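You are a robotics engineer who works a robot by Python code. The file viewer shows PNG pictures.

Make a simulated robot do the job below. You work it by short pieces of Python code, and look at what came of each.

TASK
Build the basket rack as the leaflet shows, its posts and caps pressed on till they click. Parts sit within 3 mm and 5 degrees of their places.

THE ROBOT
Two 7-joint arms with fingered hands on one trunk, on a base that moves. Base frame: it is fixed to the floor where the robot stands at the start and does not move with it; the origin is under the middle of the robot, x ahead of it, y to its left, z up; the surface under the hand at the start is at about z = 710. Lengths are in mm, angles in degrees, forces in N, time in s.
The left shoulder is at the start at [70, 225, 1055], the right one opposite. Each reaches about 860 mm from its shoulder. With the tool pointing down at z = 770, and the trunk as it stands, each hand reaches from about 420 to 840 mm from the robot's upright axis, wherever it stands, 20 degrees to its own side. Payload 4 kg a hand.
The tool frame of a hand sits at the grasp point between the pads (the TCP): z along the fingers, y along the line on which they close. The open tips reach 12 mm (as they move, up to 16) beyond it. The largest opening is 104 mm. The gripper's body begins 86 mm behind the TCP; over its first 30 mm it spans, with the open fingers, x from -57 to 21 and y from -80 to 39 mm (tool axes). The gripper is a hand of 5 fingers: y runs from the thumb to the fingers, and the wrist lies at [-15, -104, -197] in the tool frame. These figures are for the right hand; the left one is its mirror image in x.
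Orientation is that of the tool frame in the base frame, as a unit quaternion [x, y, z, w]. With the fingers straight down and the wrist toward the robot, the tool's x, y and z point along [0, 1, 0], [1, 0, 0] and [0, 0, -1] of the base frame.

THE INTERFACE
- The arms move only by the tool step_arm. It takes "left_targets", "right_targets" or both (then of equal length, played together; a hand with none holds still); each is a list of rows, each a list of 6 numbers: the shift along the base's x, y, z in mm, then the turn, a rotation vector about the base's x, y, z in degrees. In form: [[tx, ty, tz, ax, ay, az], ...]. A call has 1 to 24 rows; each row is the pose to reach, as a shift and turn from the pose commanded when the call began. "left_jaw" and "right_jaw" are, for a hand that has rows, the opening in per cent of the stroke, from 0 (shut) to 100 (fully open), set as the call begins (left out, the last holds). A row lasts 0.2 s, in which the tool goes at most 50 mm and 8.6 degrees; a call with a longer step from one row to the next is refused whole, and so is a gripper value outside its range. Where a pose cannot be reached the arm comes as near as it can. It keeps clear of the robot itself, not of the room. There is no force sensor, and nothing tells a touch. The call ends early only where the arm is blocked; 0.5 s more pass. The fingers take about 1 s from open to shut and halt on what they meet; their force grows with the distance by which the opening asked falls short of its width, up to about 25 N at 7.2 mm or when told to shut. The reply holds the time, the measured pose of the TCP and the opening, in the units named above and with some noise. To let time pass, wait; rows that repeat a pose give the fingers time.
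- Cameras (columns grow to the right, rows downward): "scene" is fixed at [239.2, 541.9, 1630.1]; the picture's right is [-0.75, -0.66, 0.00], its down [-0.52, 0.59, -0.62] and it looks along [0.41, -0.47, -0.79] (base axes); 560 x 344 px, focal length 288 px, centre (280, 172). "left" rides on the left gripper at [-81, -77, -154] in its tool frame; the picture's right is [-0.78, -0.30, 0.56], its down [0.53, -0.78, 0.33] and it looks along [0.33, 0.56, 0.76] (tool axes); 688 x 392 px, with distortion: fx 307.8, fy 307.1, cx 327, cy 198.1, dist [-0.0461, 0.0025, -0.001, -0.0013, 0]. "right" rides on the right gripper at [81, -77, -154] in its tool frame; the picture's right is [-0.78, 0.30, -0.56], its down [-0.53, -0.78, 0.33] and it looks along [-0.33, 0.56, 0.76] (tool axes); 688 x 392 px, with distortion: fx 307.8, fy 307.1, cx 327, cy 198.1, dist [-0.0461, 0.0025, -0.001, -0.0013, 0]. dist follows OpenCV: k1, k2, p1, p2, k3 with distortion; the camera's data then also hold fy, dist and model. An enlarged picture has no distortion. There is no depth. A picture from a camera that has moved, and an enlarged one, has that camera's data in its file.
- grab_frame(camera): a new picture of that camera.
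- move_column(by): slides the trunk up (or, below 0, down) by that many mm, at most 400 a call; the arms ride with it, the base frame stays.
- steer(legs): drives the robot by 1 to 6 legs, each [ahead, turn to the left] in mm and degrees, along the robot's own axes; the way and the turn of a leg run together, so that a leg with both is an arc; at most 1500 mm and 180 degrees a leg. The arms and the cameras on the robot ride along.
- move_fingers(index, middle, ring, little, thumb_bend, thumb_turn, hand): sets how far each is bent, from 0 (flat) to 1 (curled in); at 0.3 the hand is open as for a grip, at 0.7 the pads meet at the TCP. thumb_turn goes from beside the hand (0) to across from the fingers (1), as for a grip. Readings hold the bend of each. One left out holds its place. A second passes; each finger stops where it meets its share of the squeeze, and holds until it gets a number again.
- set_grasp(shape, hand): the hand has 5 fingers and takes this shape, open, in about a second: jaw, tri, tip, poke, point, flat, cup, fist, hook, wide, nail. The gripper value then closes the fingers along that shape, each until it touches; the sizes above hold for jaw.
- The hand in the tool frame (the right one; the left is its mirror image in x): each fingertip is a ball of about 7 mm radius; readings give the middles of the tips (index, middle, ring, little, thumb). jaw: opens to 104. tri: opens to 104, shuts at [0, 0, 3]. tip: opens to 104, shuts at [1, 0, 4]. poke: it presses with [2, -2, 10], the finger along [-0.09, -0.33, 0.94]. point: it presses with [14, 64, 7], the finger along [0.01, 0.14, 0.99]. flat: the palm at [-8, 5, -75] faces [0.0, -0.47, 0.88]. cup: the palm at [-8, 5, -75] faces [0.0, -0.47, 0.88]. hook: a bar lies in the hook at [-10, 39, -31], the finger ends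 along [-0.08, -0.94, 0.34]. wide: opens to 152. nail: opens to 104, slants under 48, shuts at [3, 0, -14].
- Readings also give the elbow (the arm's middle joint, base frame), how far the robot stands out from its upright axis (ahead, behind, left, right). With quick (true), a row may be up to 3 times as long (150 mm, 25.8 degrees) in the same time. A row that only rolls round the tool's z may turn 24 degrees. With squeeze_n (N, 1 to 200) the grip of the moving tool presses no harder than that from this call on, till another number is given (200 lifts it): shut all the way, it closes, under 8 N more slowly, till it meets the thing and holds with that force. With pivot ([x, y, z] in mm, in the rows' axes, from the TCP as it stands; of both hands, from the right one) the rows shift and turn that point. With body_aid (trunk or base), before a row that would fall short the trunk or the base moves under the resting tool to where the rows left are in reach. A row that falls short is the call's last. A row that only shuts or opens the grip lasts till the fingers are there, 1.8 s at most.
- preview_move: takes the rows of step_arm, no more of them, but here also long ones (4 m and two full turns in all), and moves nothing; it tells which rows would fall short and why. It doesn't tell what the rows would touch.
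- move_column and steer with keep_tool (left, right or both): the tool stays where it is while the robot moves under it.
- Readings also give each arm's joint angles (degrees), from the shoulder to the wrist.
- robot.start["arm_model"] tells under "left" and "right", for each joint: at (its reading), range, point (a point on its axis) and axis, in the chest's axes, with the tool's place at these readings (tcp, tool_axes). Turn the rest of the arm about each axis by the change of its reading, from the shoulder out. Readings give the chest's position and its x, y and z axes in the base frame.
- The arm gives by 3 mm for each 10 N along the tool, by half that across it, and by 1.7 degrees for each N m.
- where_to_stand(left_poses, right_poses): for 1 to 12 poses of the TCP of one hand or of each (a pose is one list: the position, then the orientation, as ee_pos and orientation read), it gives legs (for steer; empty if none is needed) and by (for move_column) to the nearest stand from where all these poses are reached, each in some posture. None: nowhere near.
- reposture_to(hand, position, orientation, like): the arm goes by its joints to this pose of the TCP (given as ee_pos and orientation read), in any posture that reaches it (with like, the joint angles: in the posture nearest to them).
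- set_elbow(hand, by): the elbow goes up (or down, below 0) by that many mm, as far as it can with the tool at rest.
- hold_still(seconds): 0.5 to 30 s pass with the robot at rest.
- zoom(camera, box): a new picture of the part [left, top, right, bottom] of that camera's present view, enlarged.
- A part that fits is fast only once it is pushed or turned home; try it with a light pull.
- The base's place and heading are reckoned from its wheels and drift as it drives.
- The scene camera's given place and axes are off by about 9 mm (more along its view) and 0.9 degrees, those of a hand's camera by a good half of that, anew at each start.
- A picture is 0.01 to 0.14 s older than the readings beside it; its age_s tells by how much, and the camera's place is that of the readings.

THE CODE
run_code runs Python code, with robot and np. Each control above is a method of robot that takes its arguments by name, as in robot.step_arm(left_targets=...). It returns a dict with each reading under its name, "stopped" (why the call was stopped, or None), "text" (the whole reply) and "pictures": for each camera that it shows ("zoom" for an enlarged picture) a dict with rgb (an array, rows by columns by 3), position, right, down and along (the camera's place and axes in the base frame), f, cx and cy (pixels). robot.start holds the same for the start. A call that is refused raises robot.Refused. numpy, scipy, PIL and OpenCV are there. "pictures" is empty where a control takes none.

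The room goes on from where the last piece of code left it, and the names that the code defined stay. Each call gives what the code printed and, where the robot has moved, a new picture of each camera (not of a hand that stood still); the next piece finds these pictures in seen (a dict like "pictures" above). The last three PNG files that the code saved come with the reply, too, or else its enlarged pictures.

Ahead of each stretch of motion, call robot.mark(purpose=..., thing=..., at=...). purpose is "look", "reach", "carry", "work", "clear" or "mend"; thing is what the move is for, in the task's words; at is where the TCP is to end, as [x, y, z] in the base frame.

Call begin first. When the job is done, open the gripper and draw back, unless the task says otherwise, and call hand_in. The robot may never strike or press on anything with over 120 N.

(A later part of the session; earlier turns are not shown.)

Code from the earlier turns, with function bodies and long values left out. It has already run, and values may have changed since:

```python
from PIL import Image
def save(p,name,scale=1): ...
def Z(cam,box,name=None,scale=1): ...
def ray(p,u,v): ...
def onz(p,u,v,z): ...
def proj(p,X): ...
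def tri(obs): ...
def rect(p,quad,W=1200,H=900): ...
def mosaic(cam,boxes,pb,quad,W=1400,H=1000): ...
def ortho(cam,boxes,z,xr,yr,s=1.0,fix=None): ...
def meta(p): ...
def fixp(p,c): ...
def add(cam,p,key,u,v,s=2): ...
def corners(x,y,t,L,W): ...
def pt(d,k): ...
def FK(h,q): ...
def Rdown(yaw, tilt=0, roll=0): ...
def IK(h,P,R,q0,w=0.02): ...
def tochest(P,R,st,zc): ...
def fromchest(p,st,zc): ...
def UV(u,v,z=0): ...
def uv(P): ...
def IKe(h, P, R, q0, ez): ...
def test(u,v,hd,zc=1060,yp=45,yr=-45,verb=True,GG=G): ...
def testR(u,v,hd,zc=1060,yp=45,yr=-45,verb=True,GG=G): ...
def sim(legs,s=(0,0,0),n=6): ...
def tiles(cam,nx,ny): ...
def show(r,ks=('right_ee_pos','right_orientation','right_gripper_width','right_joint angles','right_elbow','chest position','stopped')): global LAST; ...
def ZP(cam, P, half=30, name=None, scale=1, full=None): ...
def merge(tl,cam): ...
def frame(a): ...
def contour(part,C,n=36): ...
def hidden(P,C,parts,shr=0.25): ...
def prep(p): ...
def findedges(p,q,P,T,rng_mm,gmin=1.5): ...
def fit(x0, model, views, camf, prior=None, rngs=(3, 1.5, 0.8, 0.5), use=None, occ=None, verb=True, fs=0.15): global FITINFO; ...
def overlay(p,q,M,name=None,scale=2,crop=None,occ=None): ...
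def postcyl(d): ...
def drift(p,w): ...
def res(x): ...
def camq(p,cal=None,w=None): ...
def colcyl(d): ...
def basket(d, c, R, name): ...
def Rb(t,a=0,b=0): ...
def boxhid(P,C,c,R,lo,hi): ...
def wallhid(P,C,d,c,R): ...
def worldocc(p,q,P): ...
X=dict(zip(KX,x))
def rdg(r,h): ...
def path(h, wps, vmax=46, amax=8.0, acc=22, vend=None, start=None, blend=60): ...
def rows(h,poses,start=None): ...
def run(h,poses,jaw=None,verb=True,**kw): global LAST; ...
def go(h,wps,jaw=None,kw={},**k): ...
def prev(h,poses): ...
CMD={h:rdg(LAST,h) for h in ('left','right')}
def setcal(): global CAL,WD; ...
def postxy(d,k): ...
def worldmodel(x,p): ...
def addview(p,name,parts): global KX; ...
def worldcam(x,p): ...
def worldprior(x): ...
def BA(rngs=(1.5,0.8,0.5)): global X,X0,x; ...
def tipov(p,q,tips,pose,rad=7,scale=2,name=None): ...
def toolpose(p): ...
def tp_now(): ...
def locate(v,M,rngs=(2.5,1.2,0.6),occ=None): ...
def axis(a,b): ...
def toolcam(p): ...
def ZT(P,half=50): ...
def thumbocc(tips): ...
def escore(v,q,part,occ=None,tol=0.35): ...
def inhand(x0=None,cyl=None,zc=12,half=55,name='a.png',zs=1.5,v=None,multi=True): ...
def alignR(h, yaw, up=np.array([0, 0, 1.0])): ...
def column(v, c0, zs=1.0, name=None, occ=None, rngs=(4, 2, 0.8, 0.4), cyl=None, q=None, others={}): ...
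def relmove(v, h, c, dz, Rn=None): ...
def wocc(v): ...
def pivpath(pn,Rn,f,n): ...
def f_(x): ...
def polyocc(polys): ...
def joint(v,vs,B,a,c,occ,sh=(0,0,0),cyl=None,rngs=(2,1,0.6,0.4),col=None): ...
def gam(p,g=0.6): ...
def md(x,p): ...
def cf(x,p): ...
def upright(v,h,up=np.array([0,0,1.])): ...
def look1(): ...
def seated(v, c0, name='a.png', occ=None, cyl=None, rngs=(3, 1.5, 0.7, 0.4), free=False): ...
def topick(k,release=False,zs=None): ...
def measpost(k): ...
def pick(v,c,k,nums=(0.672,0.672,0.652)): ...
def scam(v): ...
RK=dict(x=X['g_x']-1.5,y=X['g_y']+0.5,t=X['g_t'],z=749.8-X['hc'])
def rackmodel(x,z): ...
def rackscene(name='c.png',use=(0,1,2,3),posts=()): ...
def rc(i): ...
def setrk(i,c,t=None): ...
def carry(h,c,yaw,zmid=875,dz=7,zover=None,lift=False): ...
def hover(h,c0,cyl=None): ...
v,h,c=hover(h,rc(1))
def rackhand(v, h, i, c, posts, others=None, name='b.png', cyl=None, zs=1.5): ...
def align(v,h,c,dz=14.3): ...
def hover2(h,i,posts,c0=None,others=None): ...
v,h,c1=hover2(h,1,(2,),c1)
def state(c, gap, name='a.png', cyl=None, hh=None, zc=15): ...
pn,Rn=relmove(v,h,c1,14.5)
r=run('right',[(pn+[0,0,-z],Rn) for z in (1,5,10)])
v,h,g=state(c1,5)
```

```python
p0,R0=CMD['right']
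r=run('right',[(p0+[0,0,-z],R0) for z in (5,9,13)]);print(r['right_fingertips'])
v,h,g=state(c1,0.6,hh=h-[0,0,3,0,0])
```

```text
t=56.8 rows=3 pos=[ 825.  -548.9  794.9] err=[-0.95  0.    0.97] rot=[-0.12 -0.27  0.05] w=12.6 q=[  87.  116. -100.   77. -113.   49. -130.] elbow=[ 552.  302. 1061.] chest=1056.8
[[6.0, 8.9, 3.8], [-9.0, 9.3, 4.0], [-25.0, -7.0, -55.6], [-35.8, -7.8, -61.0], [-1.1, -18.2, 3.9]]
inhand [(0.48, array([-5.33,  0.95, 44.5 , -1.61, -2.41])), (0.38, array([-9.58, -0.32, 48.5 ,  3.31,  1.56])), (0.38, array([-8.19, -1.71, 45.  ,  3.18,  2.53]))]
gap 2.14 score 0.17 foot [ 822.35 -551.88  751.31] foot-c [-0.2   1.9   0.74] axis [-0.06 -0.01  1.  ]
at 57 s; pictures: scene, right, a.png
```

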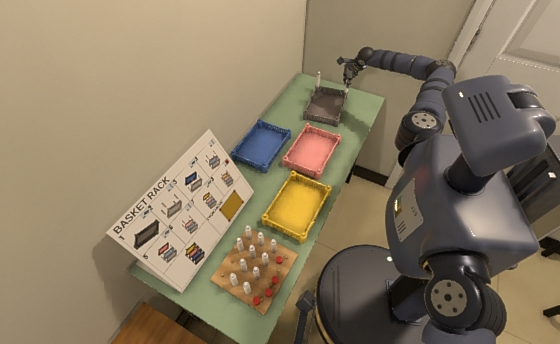

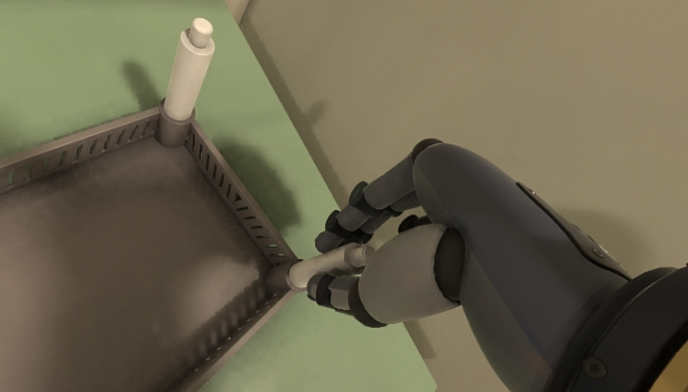

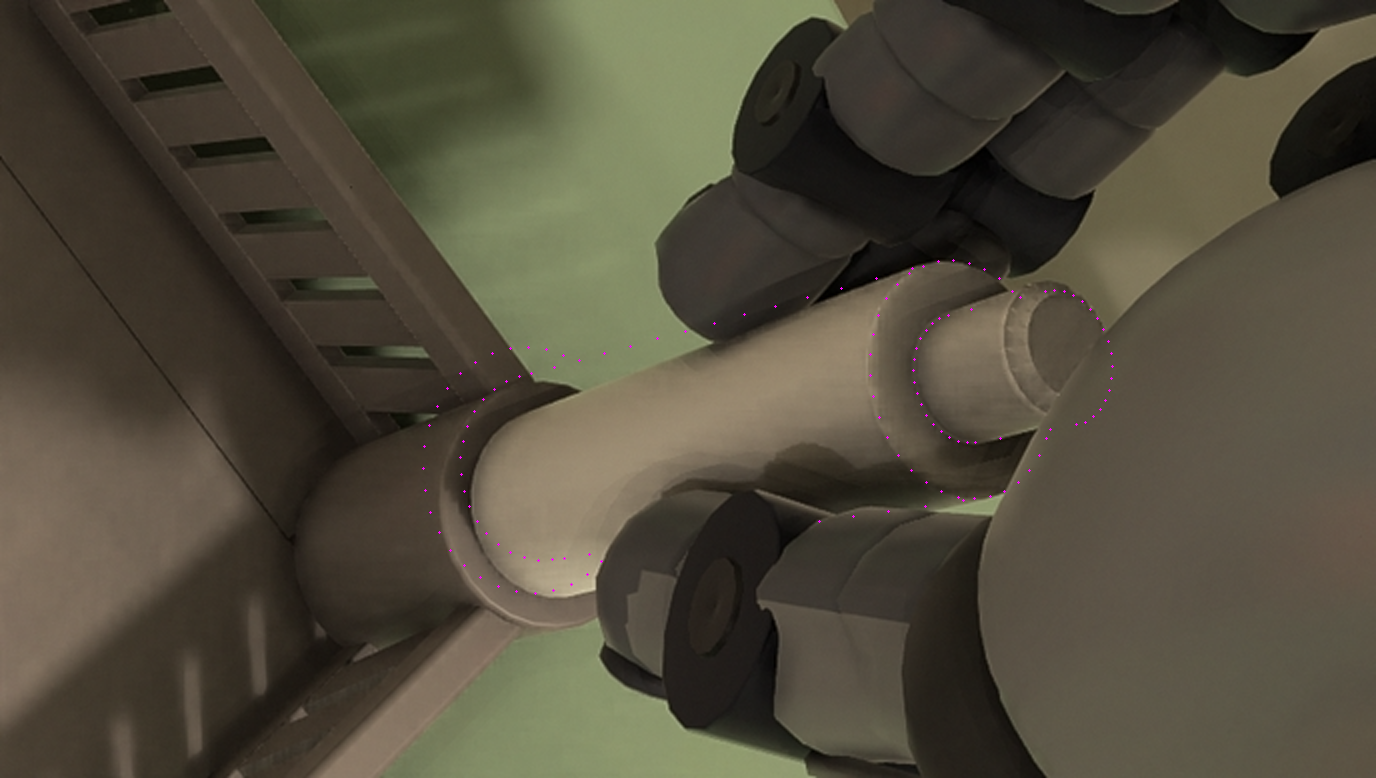

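```python
def state(name='a.png',cyl=None,zf=(46,),zc=15,tilt=(0,0),half=52):
    # held part on its column; start from the fingertips
    v=ZT([-3,1,zc],half);v['thr']=0;cyl=cyl or postcyl(X);q=toolcam(v)
    tp_=np.array(LAST['right_fingertips']);occ=thumbocc(tp_+[-2.9,1.2,-1.5])
    cx=(tp_[0,0]+tp_[1,0])/2-3.3;cy=(tp_[0,1]+tp_[1,1])/4+tp_[4,1]/2+3.3
    col=[(X['rc'],-X['hc'],0,1,0,0)];best=[]
    md=lambda x,p:{0:(x[:3],-axis(-x[3],-x[4]),cyl)}
    for z in zf:
      for dx,dy in ((0,0),(2.5,0),(-2.5,0),(0,2.5),(0,-2.5),(2,2),(-2,-2),(2,-2),(-2,2)):
        x0=np.r_[cx+dx,cy+dy,z,tilt]
        xx=fit(x0,md,[v],lambda x,p:q,lambda x:np.r_[(x[2]-z)*0.08,(x[3:]-tilt)*0.15],rngs=(2.5,1.2,0.6,0.4),occ=occ,verb=False)
        best.append((escore(v,q,md(xx,v)[0],occ),xx))
    best.sort(key=lambda b:-b[0]);s1,h2=best[0];part=md(h2,v)[0];a=part[1];best=[]
    md2=lambda x,p:{0:part,1:(h2[:3]-a*x[0]+[x[1],x[2],0],a,col)}
    o2=lambda p_,q_,P:occ(p_,q_,P)|hidden(P,q_['position'],[part])
    for g in (0.6,2.5,5,8,12.5):
        xx=fit([g,0,0],md2,[v],lambda x,p:q,lambda x:x[1:]*10,rngs=(1,0.6,0.4),occ=occ,verb=False,use=lambda p,k:k==1)
        best.append((escore(v,q,md2(xx,v)[1],o2),xx))
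    best.sort(key=lambda b:-b[0]);xx=best[0][1];p,R=toolpose(v)
    print('gap',round(xx[0],2),'scores',round(s1,2),round(best[0][0],2),'inhand',h2,'foot',p+R@h2[:3],'axis',R@a)
    overlay(v,q,md2(xx,v),name,occ=occ)
    return v,h2,xx[0]
v,h,g=state()
```

```text
gap 0.75 scores 0.67 0.82 inhand [-7.62 -2.11 43.87  0.85 -0.25] foot [ 817.46 -551.85  751.24] axis [ 0. -0.  1.]
at 57 s; pictures: a.png
```

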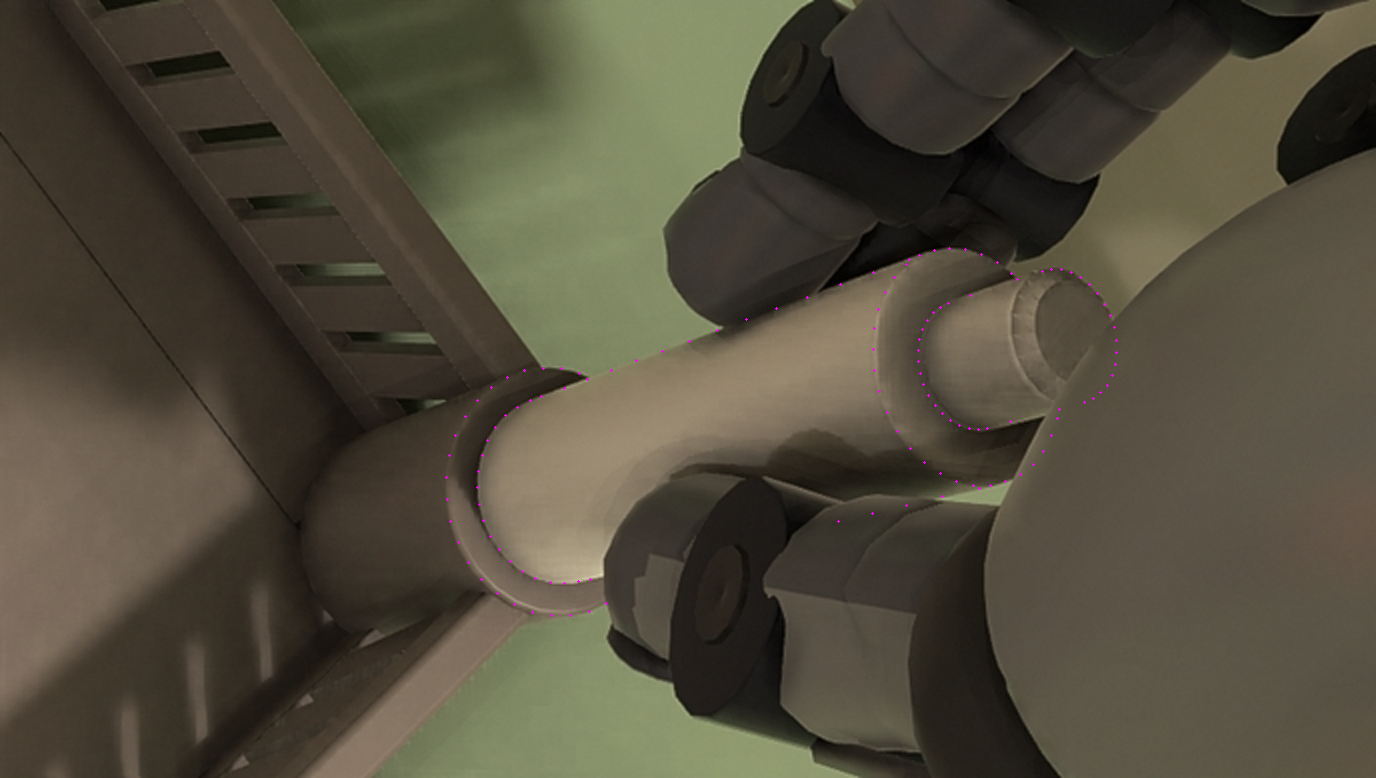

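```python
p0,R0=CMD['right']
r=run('right',[(p0+[0,0,z],R0) for z in (3,6)]);print(r['right_fingertips'])
v,h,g=state(zf=(44,))
```

```text
t=58.0 rows=2 pos=[ 824.6 -548.5  798.7] err=[-1.35  0.4  -1.23] rot=[-0.12 -0.27  0.05] w=11.4 q=[  86.  117. -100.   77. -112.   50. -130.] elbow=[ 552.  303. 1061.] chest=1056.9
[[5.5, 11.0, 4.0], [-11.6, 12.4, 4.5], [-25.0, -7.0, -55.6], [-35.8, -7.8, -61.0], [0.6, -12.6, 3.0]]
gap 0.7 scores 0.82 0.76 inhand [-7.51  2.39 44.32  1.88  0.02] foot [ 822.34 -555.4   756.28] axis [0.02 0.01 1.  ]
at 58 s; pictures: scene, right, a.png
```

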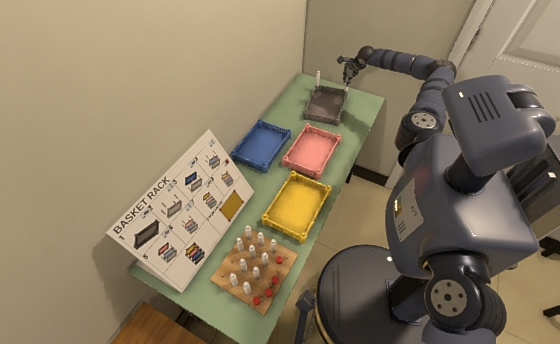

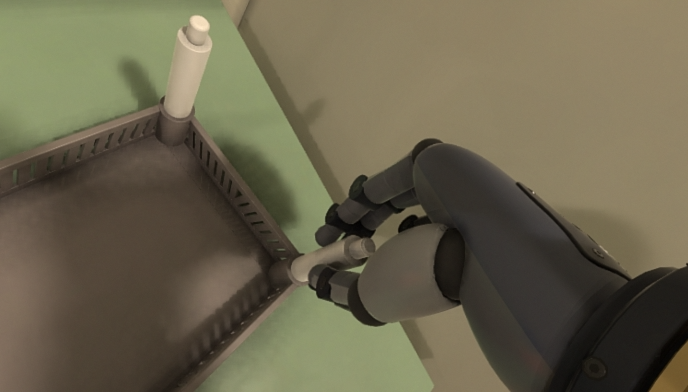

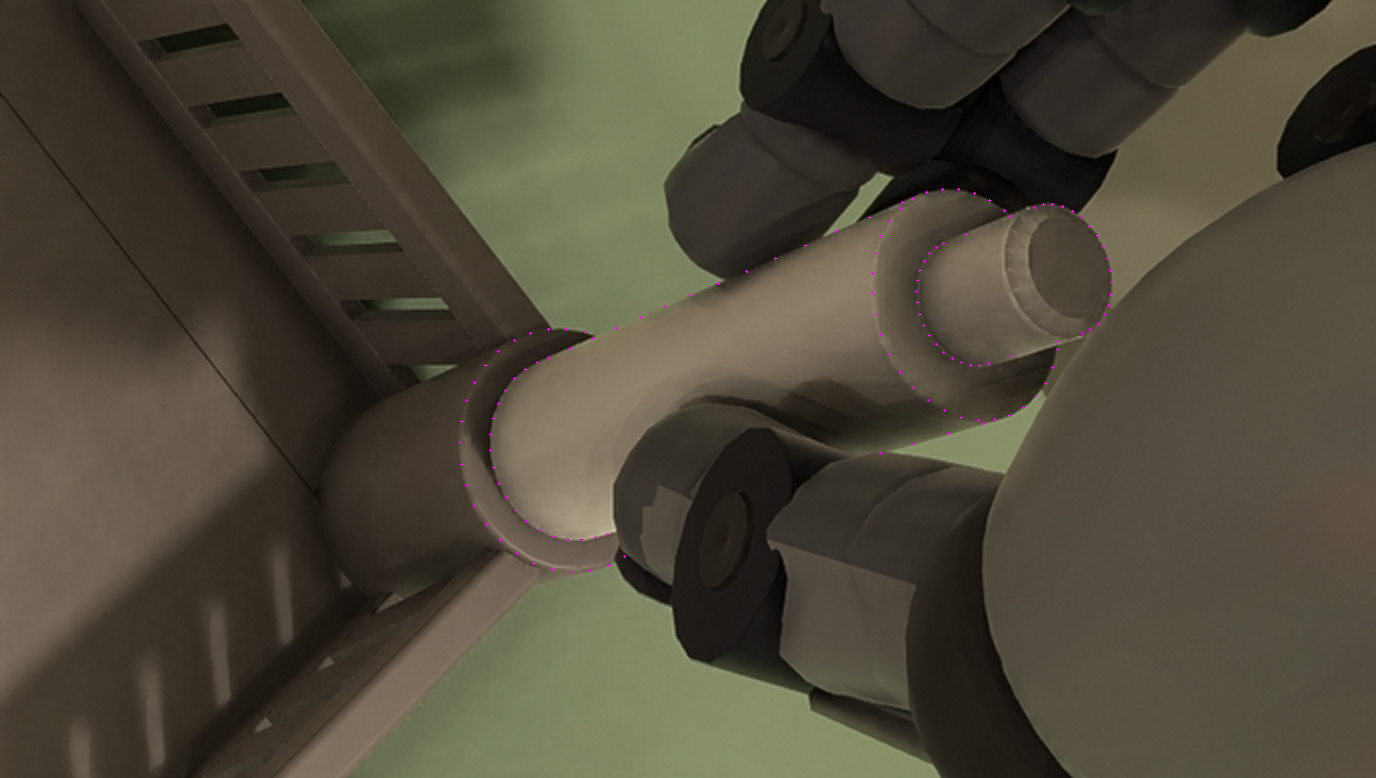

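```python
p0,R0=CMD['right']
r=run('right',[(p0+[0,0,-4],R0)])
p0,R0=CMD['right']
r=run('right',[(p0,R0),(p0+[0,0,16],R0),(p0+[0,0,48],R0)],jaw=36)
v=ZT([-3,0,55],50);v['thr']=0
xs=seated(v,np.array([820,-554,750.6]),occ=wocc(v))
```

```text
t=59.5 rows=1 pos=[ 826.  -548.5  796.2] err=[0.05 0.4  0.27] rot=[-0.02 -0.22  0.05] w=11.4 q=[  86.  116. -100.   77. -112.   49. -130.] elbow=[ 552.  304. 1062.] chest=1056.9
t=60.6 rows=3 pos=[ 824.  -548.9  844.6] err=[-1.95  0.    0.67] rot=[ 0.09 -0.17  0.05] w=32.9 q=[  85.  118.  -90.   78. -111.   57. -134.] elbow=[ 554.  293. 1066.] chest=1051.8
seated col,gap,tilt 1.18 [ 819.44 -555.6   751.83    0.74    0.03   -0.14   -0.      0.  ]
at 61 s; pictures: scene, right, a.png
```

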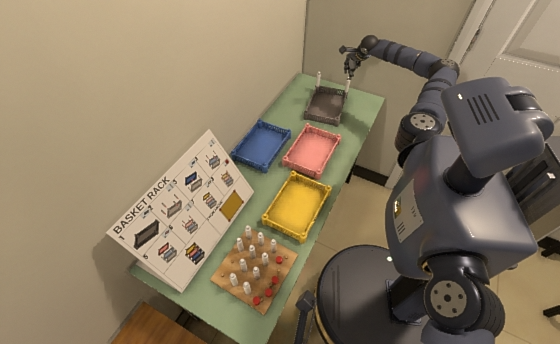

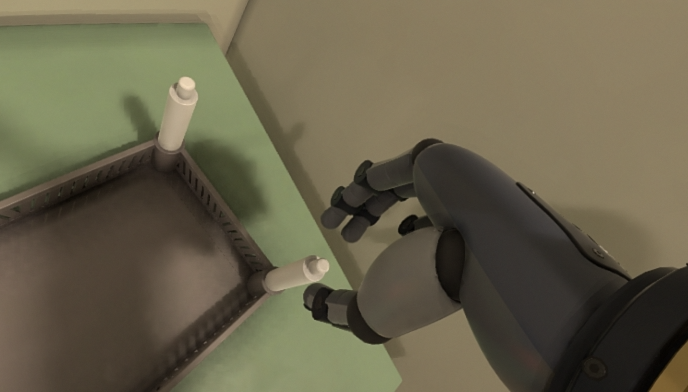

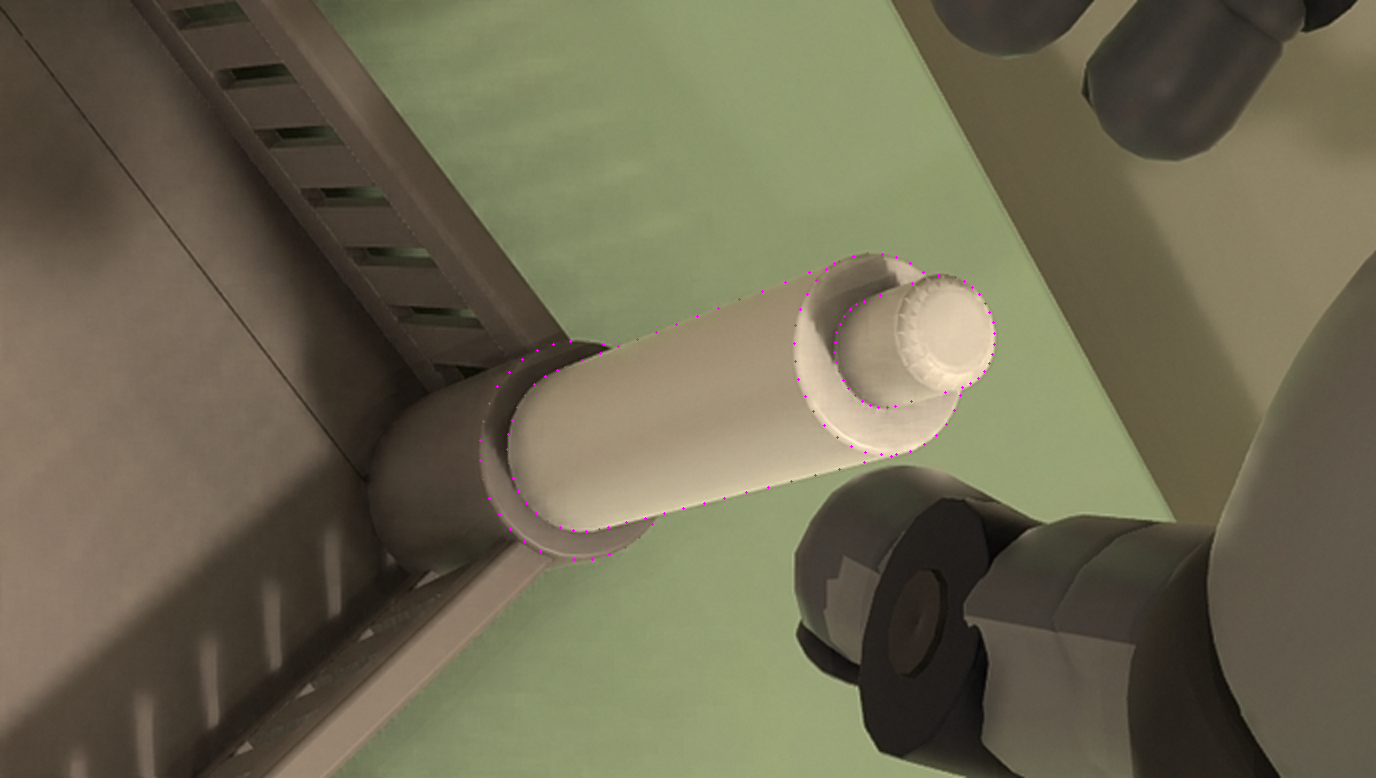

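```python
top=xs[:3]+[0,0,xs[3]+X['hp']+X['hg']]
hp_=np.array([-2.9,2.5,8.5,0,0])
pn,Rn=relmove(v,hp_,top,0,upright(v,hp_));print(pn,CMD['right'][0])
robot.mark(purpose='work',thing='post',at=list(pn-[0,0,3]))
r=run('right',[(pn+[0,0,z],Rn) for z in (6,5,3,-2,-8,-13)],jaw=0);print(r['right_fingertips'])
v=ZT([-3,0,55],50);v['thr']=0
xs=seated(v,xs[:3],occ=wocc(v))
```

```text
[ 821.44 -551.18  837.24] [ 825.95 -548.9   843.93]
t=62.3 rows=6 pos=[ 821.3 -551.1  826.6] err=[-0.14  0.08  2.36] rot=[-0.25 -0.26  0.05] w=0.7 q=[  84.  118.  -94.   79. -112.   54. -132.] elbow=[ 555.  295. 1066.] chest=1052.4
[[8.9, 6.1, 3.8], [-9.3, 6.7, 3.0], [-24.6, -7.1, -56.5], [-36.5, -7.5, -61.9], [0.5, -8.8, 3.2]]
seated col,gap,tilt 0.99 [ 820.09 -555.34  750.54    0.63    0.16   -0.19   -0.     -0.  ]
at 62 s; pictures: scene, right, a.png
```

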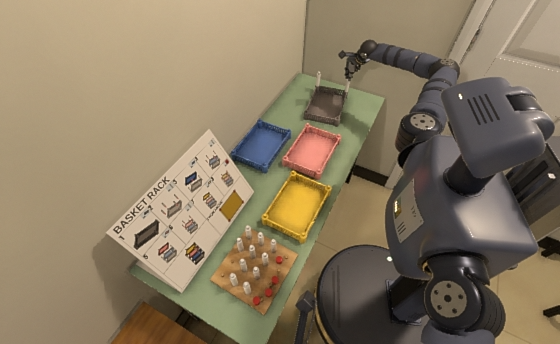

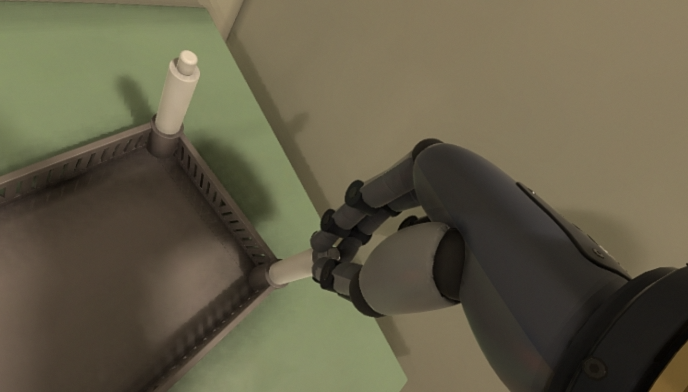

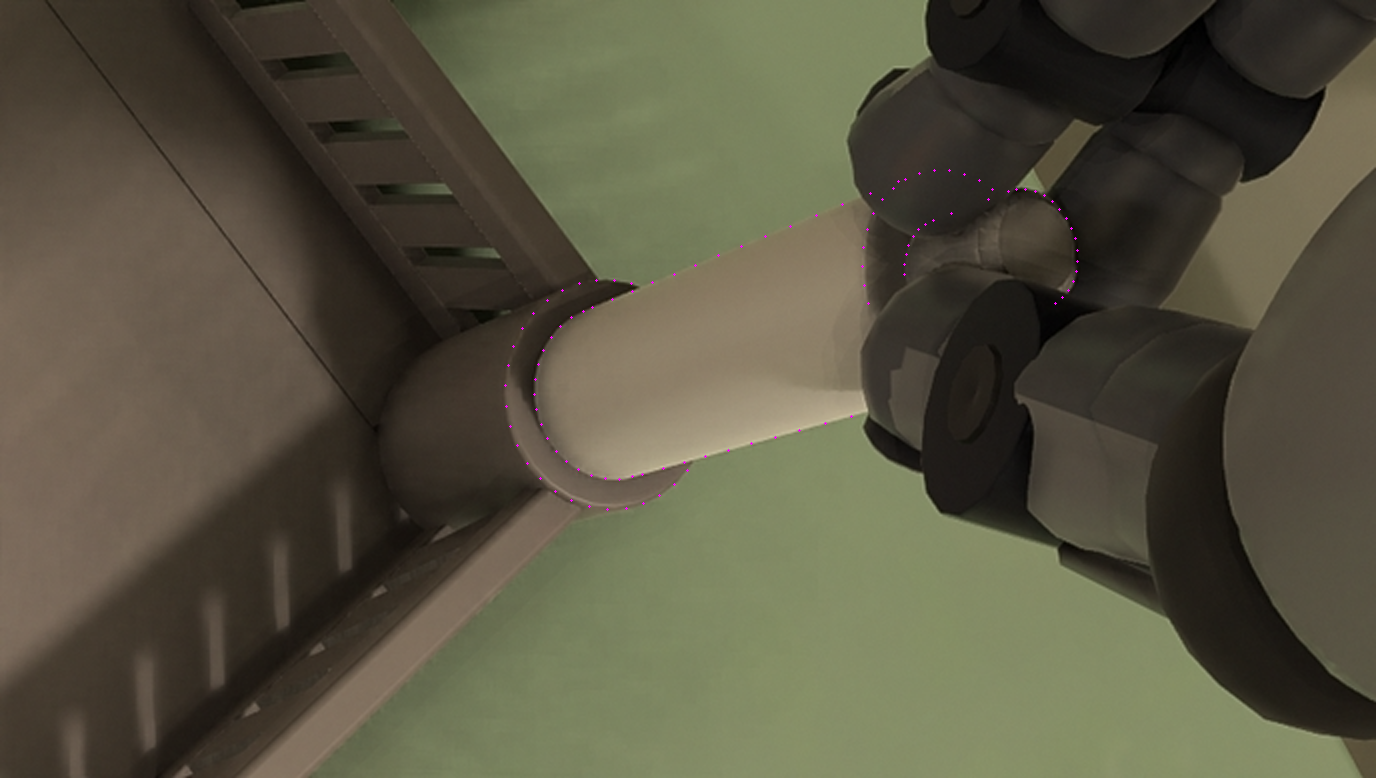

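```python
p0,R0=CMD['right']
r=run('right',[(p0+[0,0,-z],R0) for z in (4,8,11)]);print(r['right_fingertips'])
v=ZT([-3,0,55],50);v['thr']=0
xs=seated(v,xs[:3],occ=wocc(v))
```

```text
t=64.1 rows=3 pos=[ 820.  -547.6  815.2] err=[-1.44  3.58  1.96] rot=[-0.09 -0.06  0.05] w=0.7 q=[  84.  118.  -95.   79. -113.   53. -131.] elbow=[ 553.  296. 1063.] chest=1052.3
[[2.5, 10.2, 5.0], [-10.1, -8.4, -3.9], [-25.1, -3.9, -65.9], [-37.0, -5.5, -70.1], [-0.9, 4.2, -2.3]]
seated col,gap,tilt 0.29 [ 816.39 -552.09  750.19    2.42    2.43   -2.37    0.     -0.  ]
at 64 s; pictures: scene, right, a.png
```

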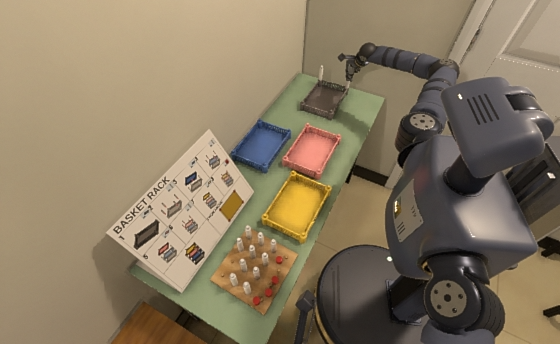

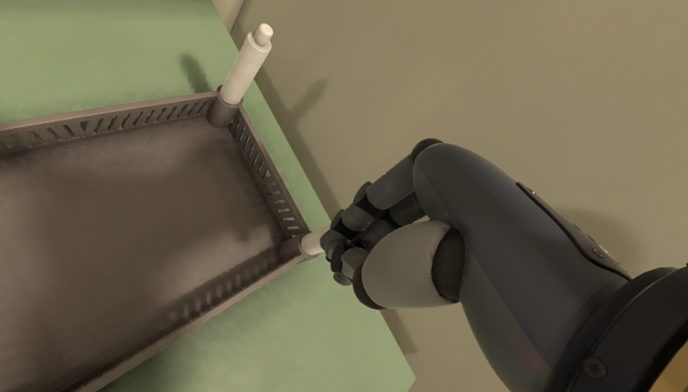

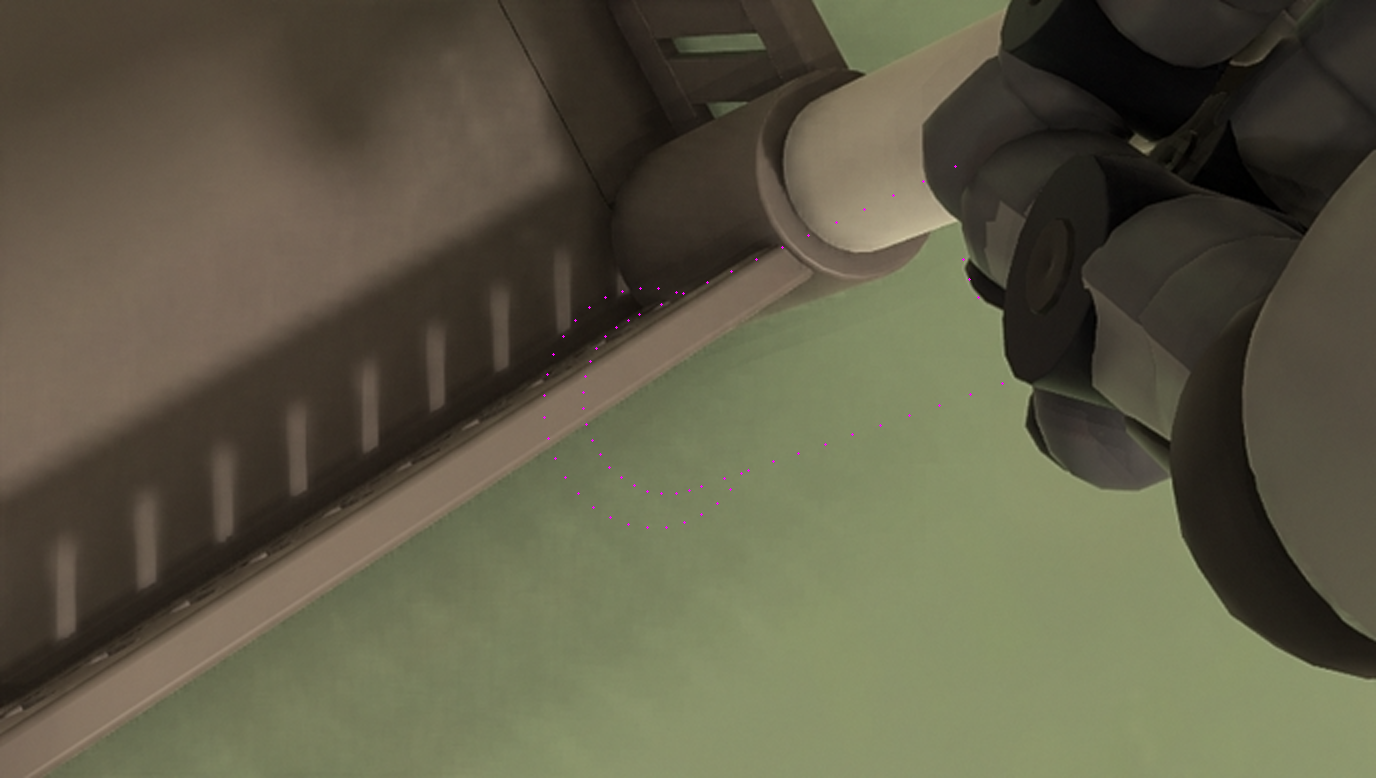

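```python
c0=onz(camq(v),848/2,172/2,750.5)
v=ZT([-15,20,50],50);v['thr']=0
xs=seated(v,c0,occ=wocc(v));p,R=toolpose(v);print('post foot in tool',R.T@(xs[:3]-p))
save(ZP('scene',xs[:3]+[0,40,40],29),'c.png',2)
```

```text
seated col,gap,tilt 0.68 [ 834.83 -583.04  749.94    1.14    0.78    3.25   -0.     -0.  ]
post foot in tool [-15.97  33.5   65.36]
at 64 s; pictures: a.png, c.png
```

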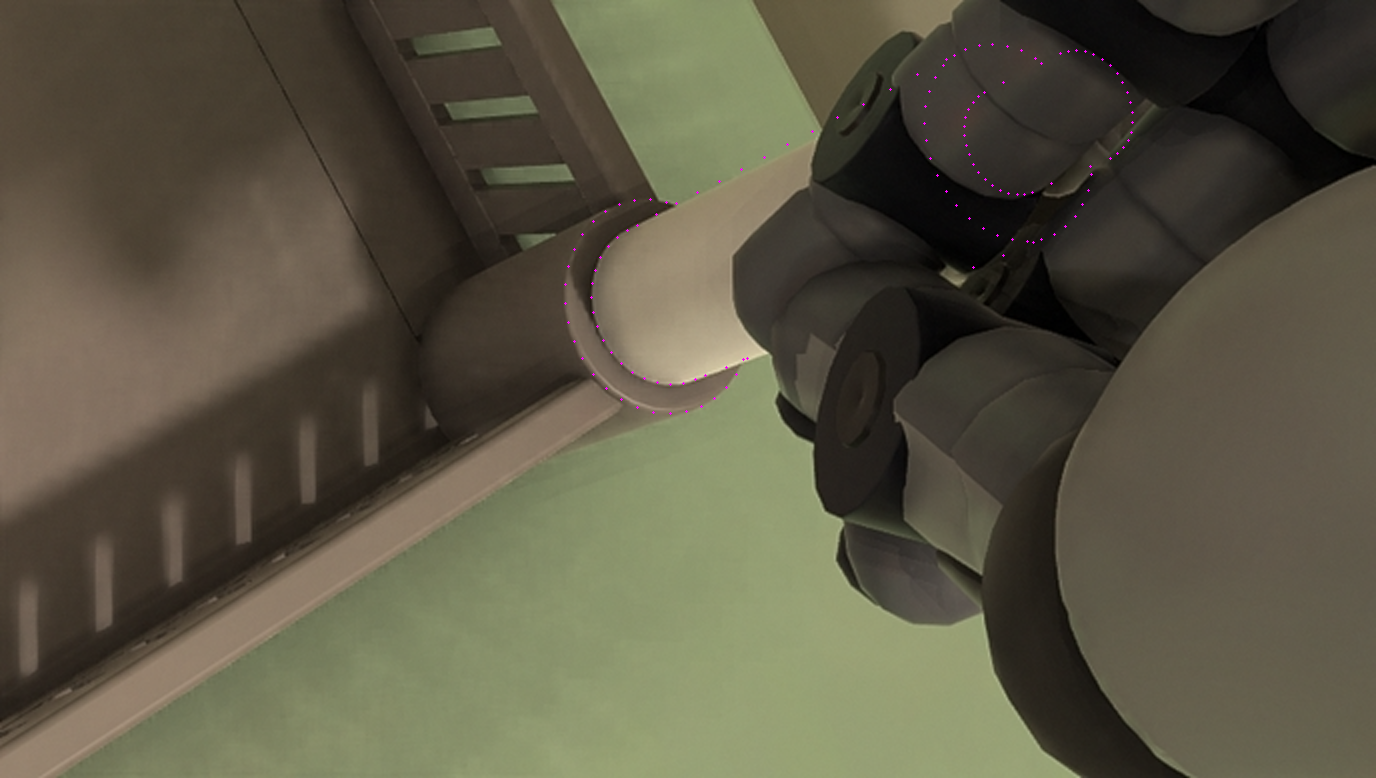

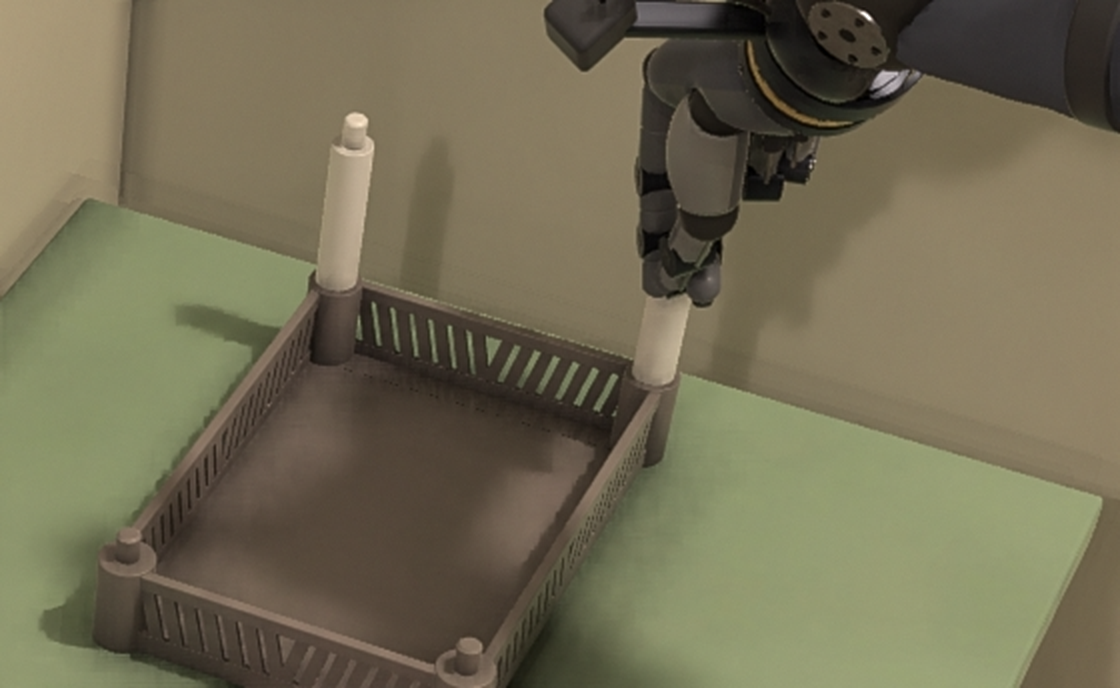

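```python
robot.mark(purpose='clear',thing='post',at=[810,-535,860])
p0,R0=CMD['right'];b=-R0[:,1]
r=run('right',[(p0+b*6+[0,0,12],R0),(p0+b*14+[0,0,44],R0)])
v=ZT([-15,35,90],60);v['thr']=0
xs=seated(v,xs[:3]+[0,0,0.7],occ=wocc(v),name='b.png')
setrk(1,xs[:3],17);rackscene(posts=(1,2),use=(2,3,0))
robot.mark(purpose='reach',thing='post',at=[*postxy(X,(0,2)),770])
r=run('right',topick((0,2)),jaw=36)
v,c=measpost((0,2));print(c,c-np.r_[postxy(X,(0,2)),X['zb']])
```

```text
t=65.7 rows=2 pos=[ 810.7 -541.4  857.4] err=[-0.01  0.78  0.12] rot=[-0.09 -0.06  0.05] w=0.7 q=[  83.  120.  -88.   83. -113.   60. -132.] elbow=[ 554.  281. 1069.] chest=1051.8
seated col,gap,tilt 0.86 [ 835.93 -581.84  750.64    0.64    0.23   -0.41   -0.     -0.  ]
n 256 med|r| mm 0.169 inl 0.7
rack [ 876.04 -458.83   15.4 ] [[776.3743632906303, -373.5683361714569], [834.0890594717855, -583.0959644066738], [975.7014975082893, -544.0886081664062], [917.9868013271341, -334.56097993118914]]
t=70.8 rows=21 pos=[592.6 357.3 819.4] err=[-1.86  1.05 -0.6 ] rot=[ 0.   0.  -0.1] w=34.5 q=[  83.   21.  -87.   99. -129.   72. -118.] elbow=[ 193.  632. 1012.] chest=1052.1
n 565 med|r| mm 0.197 inl 0.7
[599.03 355.84 721.49] [-0.88  0.31  2.38]
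at 71 s; pictures: scene, right, b.png, c.png, a.png
```

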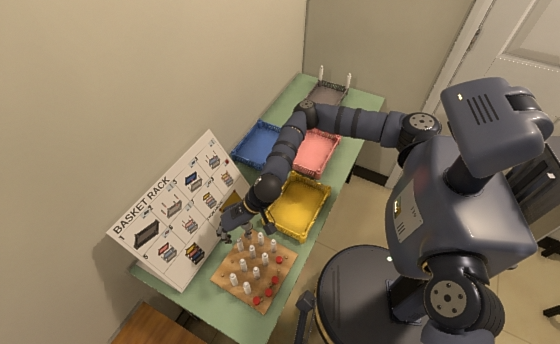

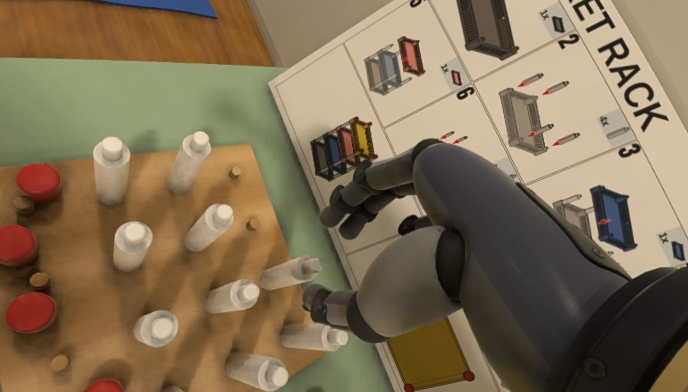

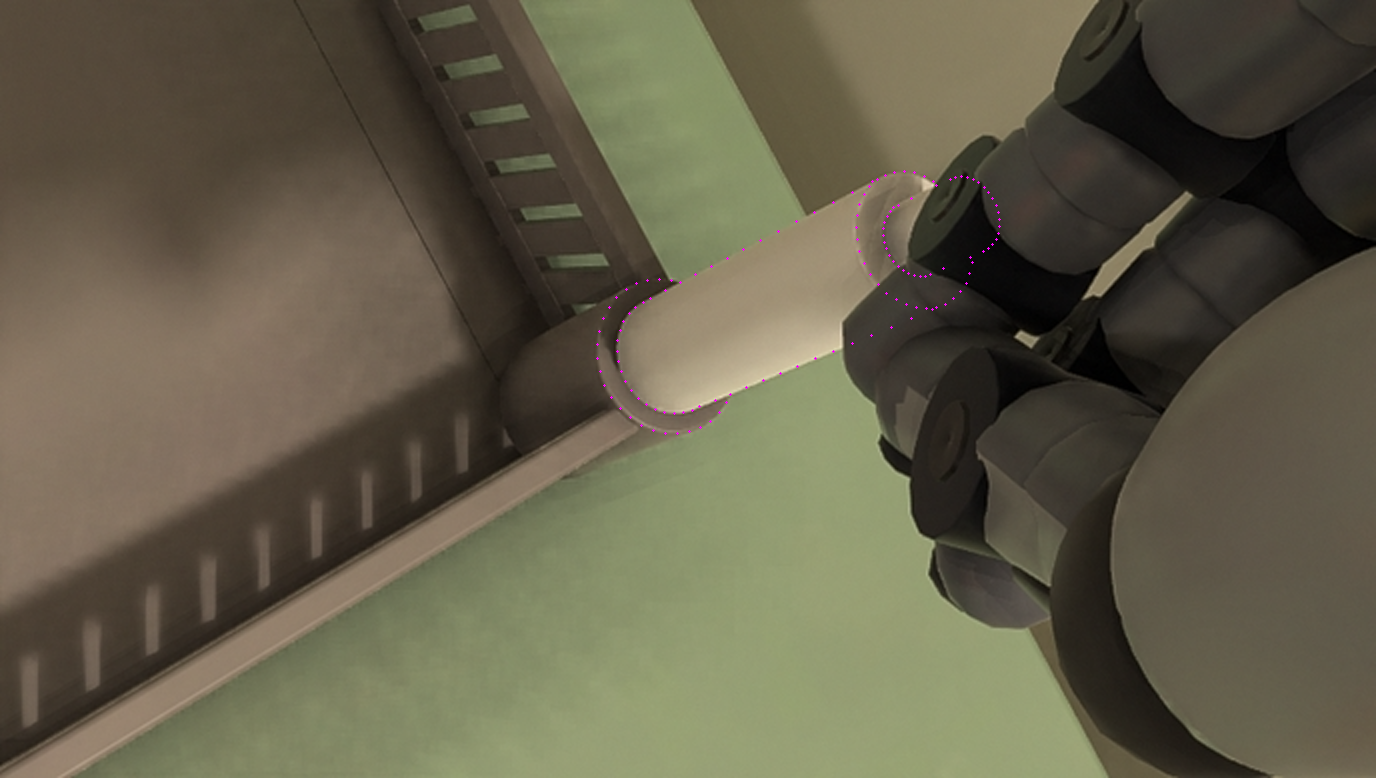

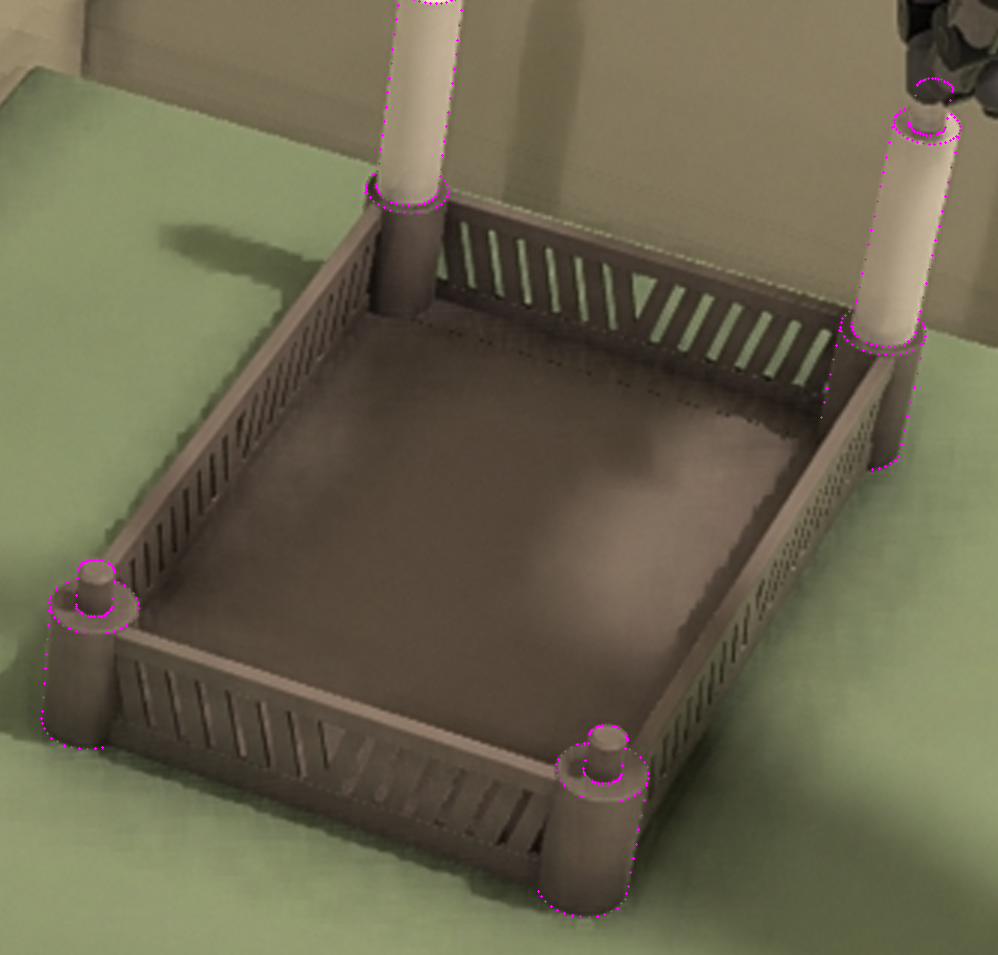

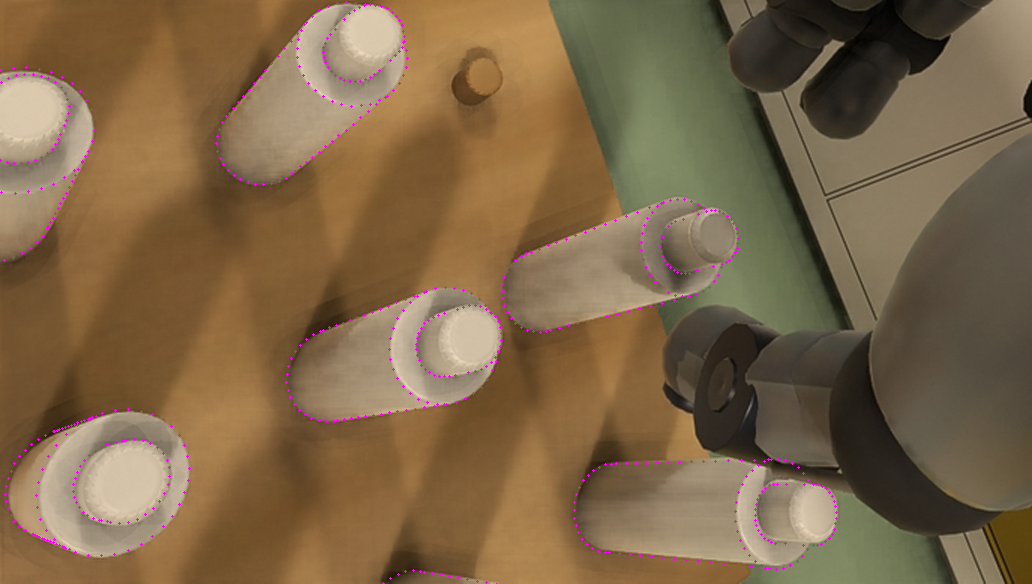

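```python
H0=np.array([-6.8,3.2,51,0.7,-0.5])
pick(v,c,(0,2))
robot.mark(purpose='carry',thing='post',at=[*rc(3)[:2],801])
carry(H0,rc(3)+[1,1,1],-20,lift=True)
def hover2(h,i,posts,c0=None,others=None):
    v=ZT([-3,3,22],52);v['thr']=0
    h=inhand(h,v=v,name=None)
    p,R=toolpose(v);Bw=p+R@h[:3];aw=R@(-axis(-h[3],-h[4]));part=(Bw,aw,postcyl(X))
    c=column(v,rc(i)+[0,0,1] if c0 is None else c0,name=None,occ=wocc(v),others={1:part},rngs=(3,1.5,0.8,0.4))
    c=rackhand(v,h,i,c,posts,others);print('axis',aw)
    return v,h,c
v,h,c1=hover2(H0,3,(1,2))
```

```text
t=71.8 rows=3 pos=[594.9 355.2 770.5] err=[ 0.13  1.   -1.01] rot=[ 0.02 -0.04 -0.1 ] w=34.5 q=[  78.   21.  -90.   98. -134.   68. -116.] elbow=[198. 633. 989.] chest=1052.1
{'time_s': 73.1, 'right_fingertips': [[6.8, 9.9, 2.8], [-11.4, 10.4, 3.9], [-24.4, -6.9, -55.4], [-37.1, -8.2, -61.9], [0.5, -16.2, 1.6]], 'right_bend': [0.69, 0.68, 0.95, 0.96, 0.63, 1.0], 'right_gripper_width': 12.5}
t=78.1 rows=19 pos=[ 917.9 -326.9  821.8] err=[-0.61 -0.08  0.6 ] rot=[-0.04  0.04  0.05] w=11.1 q=[  78.   99.  -86.   87. -117.   58. -125.] elbow=[ 538.  407. 1056.] chest=1052.8
[[7.3, 11.1, 4.9], [-11.4, 10.4, 3.9], [-24.4, -6.9, -55.4], [-37.1, -8.2, -61.9], [-0.2, -15.4, 1.6]]
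inhand [(0.9, array([-3.65,  1.25, 50.75, -1.78,  0.45])), (0.9, array([-3.66,  1.26, 50.77, -1.78,  0.46])), (0.9, array([-3.66,  1.26, 50.77, -1.78,  0.46]))]
column [(0.35, array([ 918.52, -335.06,  750.51])), (0.35, array([ 918.51, -335.04,  750.56]))]
rack [3] 0.35 [ 876.76 -459.44   15.48  750.4 ] corner [ 918.54 -335.12  750.4 ] foot-col [-2.04  6.64 21.37]
axis [ 0.01 -0.04  1.  ]
at 78 s; pictures: scene, right, b.png
```

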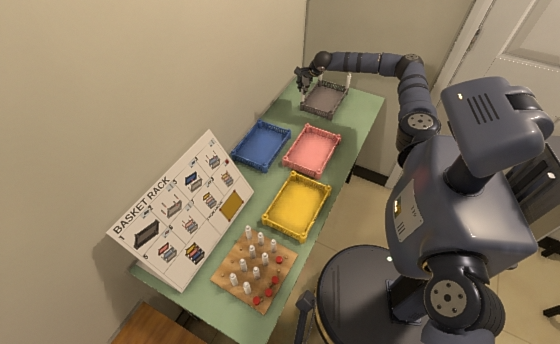

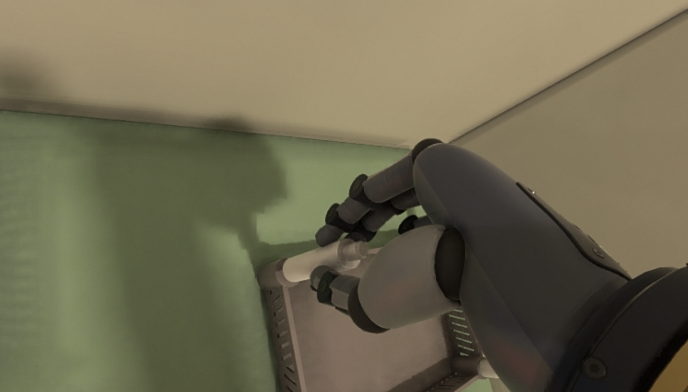

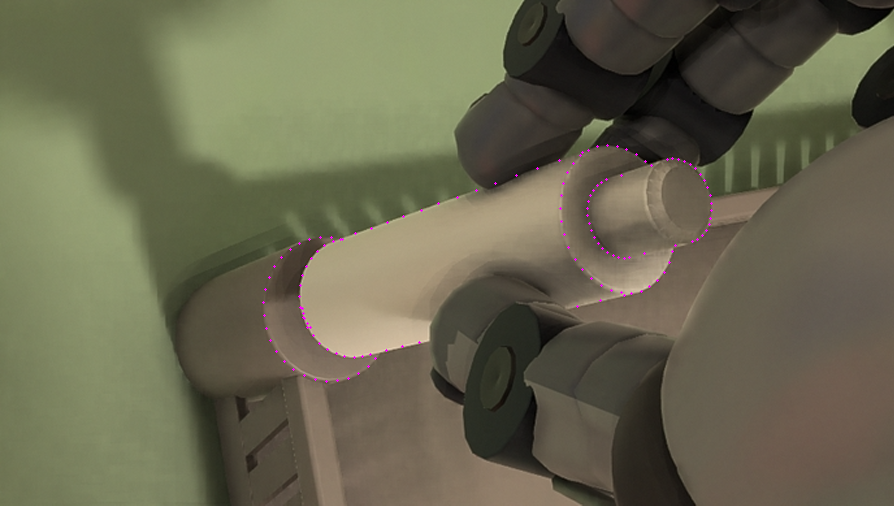

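```python
align(v,h,c1)
v,h,c1=hover2(h,3,(1,2),c1)
```

```text
t=79.2 rows=1 pos=[ 919.7 -330.5  815.1] err=[-0.58  0.7   1.16] rot=[ 0.13 -0.07 -0.04] w=11.1 q=[  77.   98.  -87.   87. -120.   58. -123.] elbow=[ 536.  411. 1061.] chest=1052.8
inhand [(0.9, array([-3.61,  1.21, 50.72, -1.85,  0.49])), (0.9, array([-3.6 ,  1.21, 50.7 , -1.84,  0.5 ])), (0.89, array([-3.61,  1.21, 50.71, -1.85,  0.5 ]))]
column [(0.42, array([ 919.42, -334.63,  750.57])), (0.42, array([ 919.42, -334.64,  750.56]))]
rack [3] 0.42 [ 877.8  -458.97   15.56  750.66] corner [ 919.41 -334.59  750.66] foot-col [ 0.58  0.15 13.56]
axis [-0. -0.  1.]
at 79 s; pictures: scene, right, b.png
```

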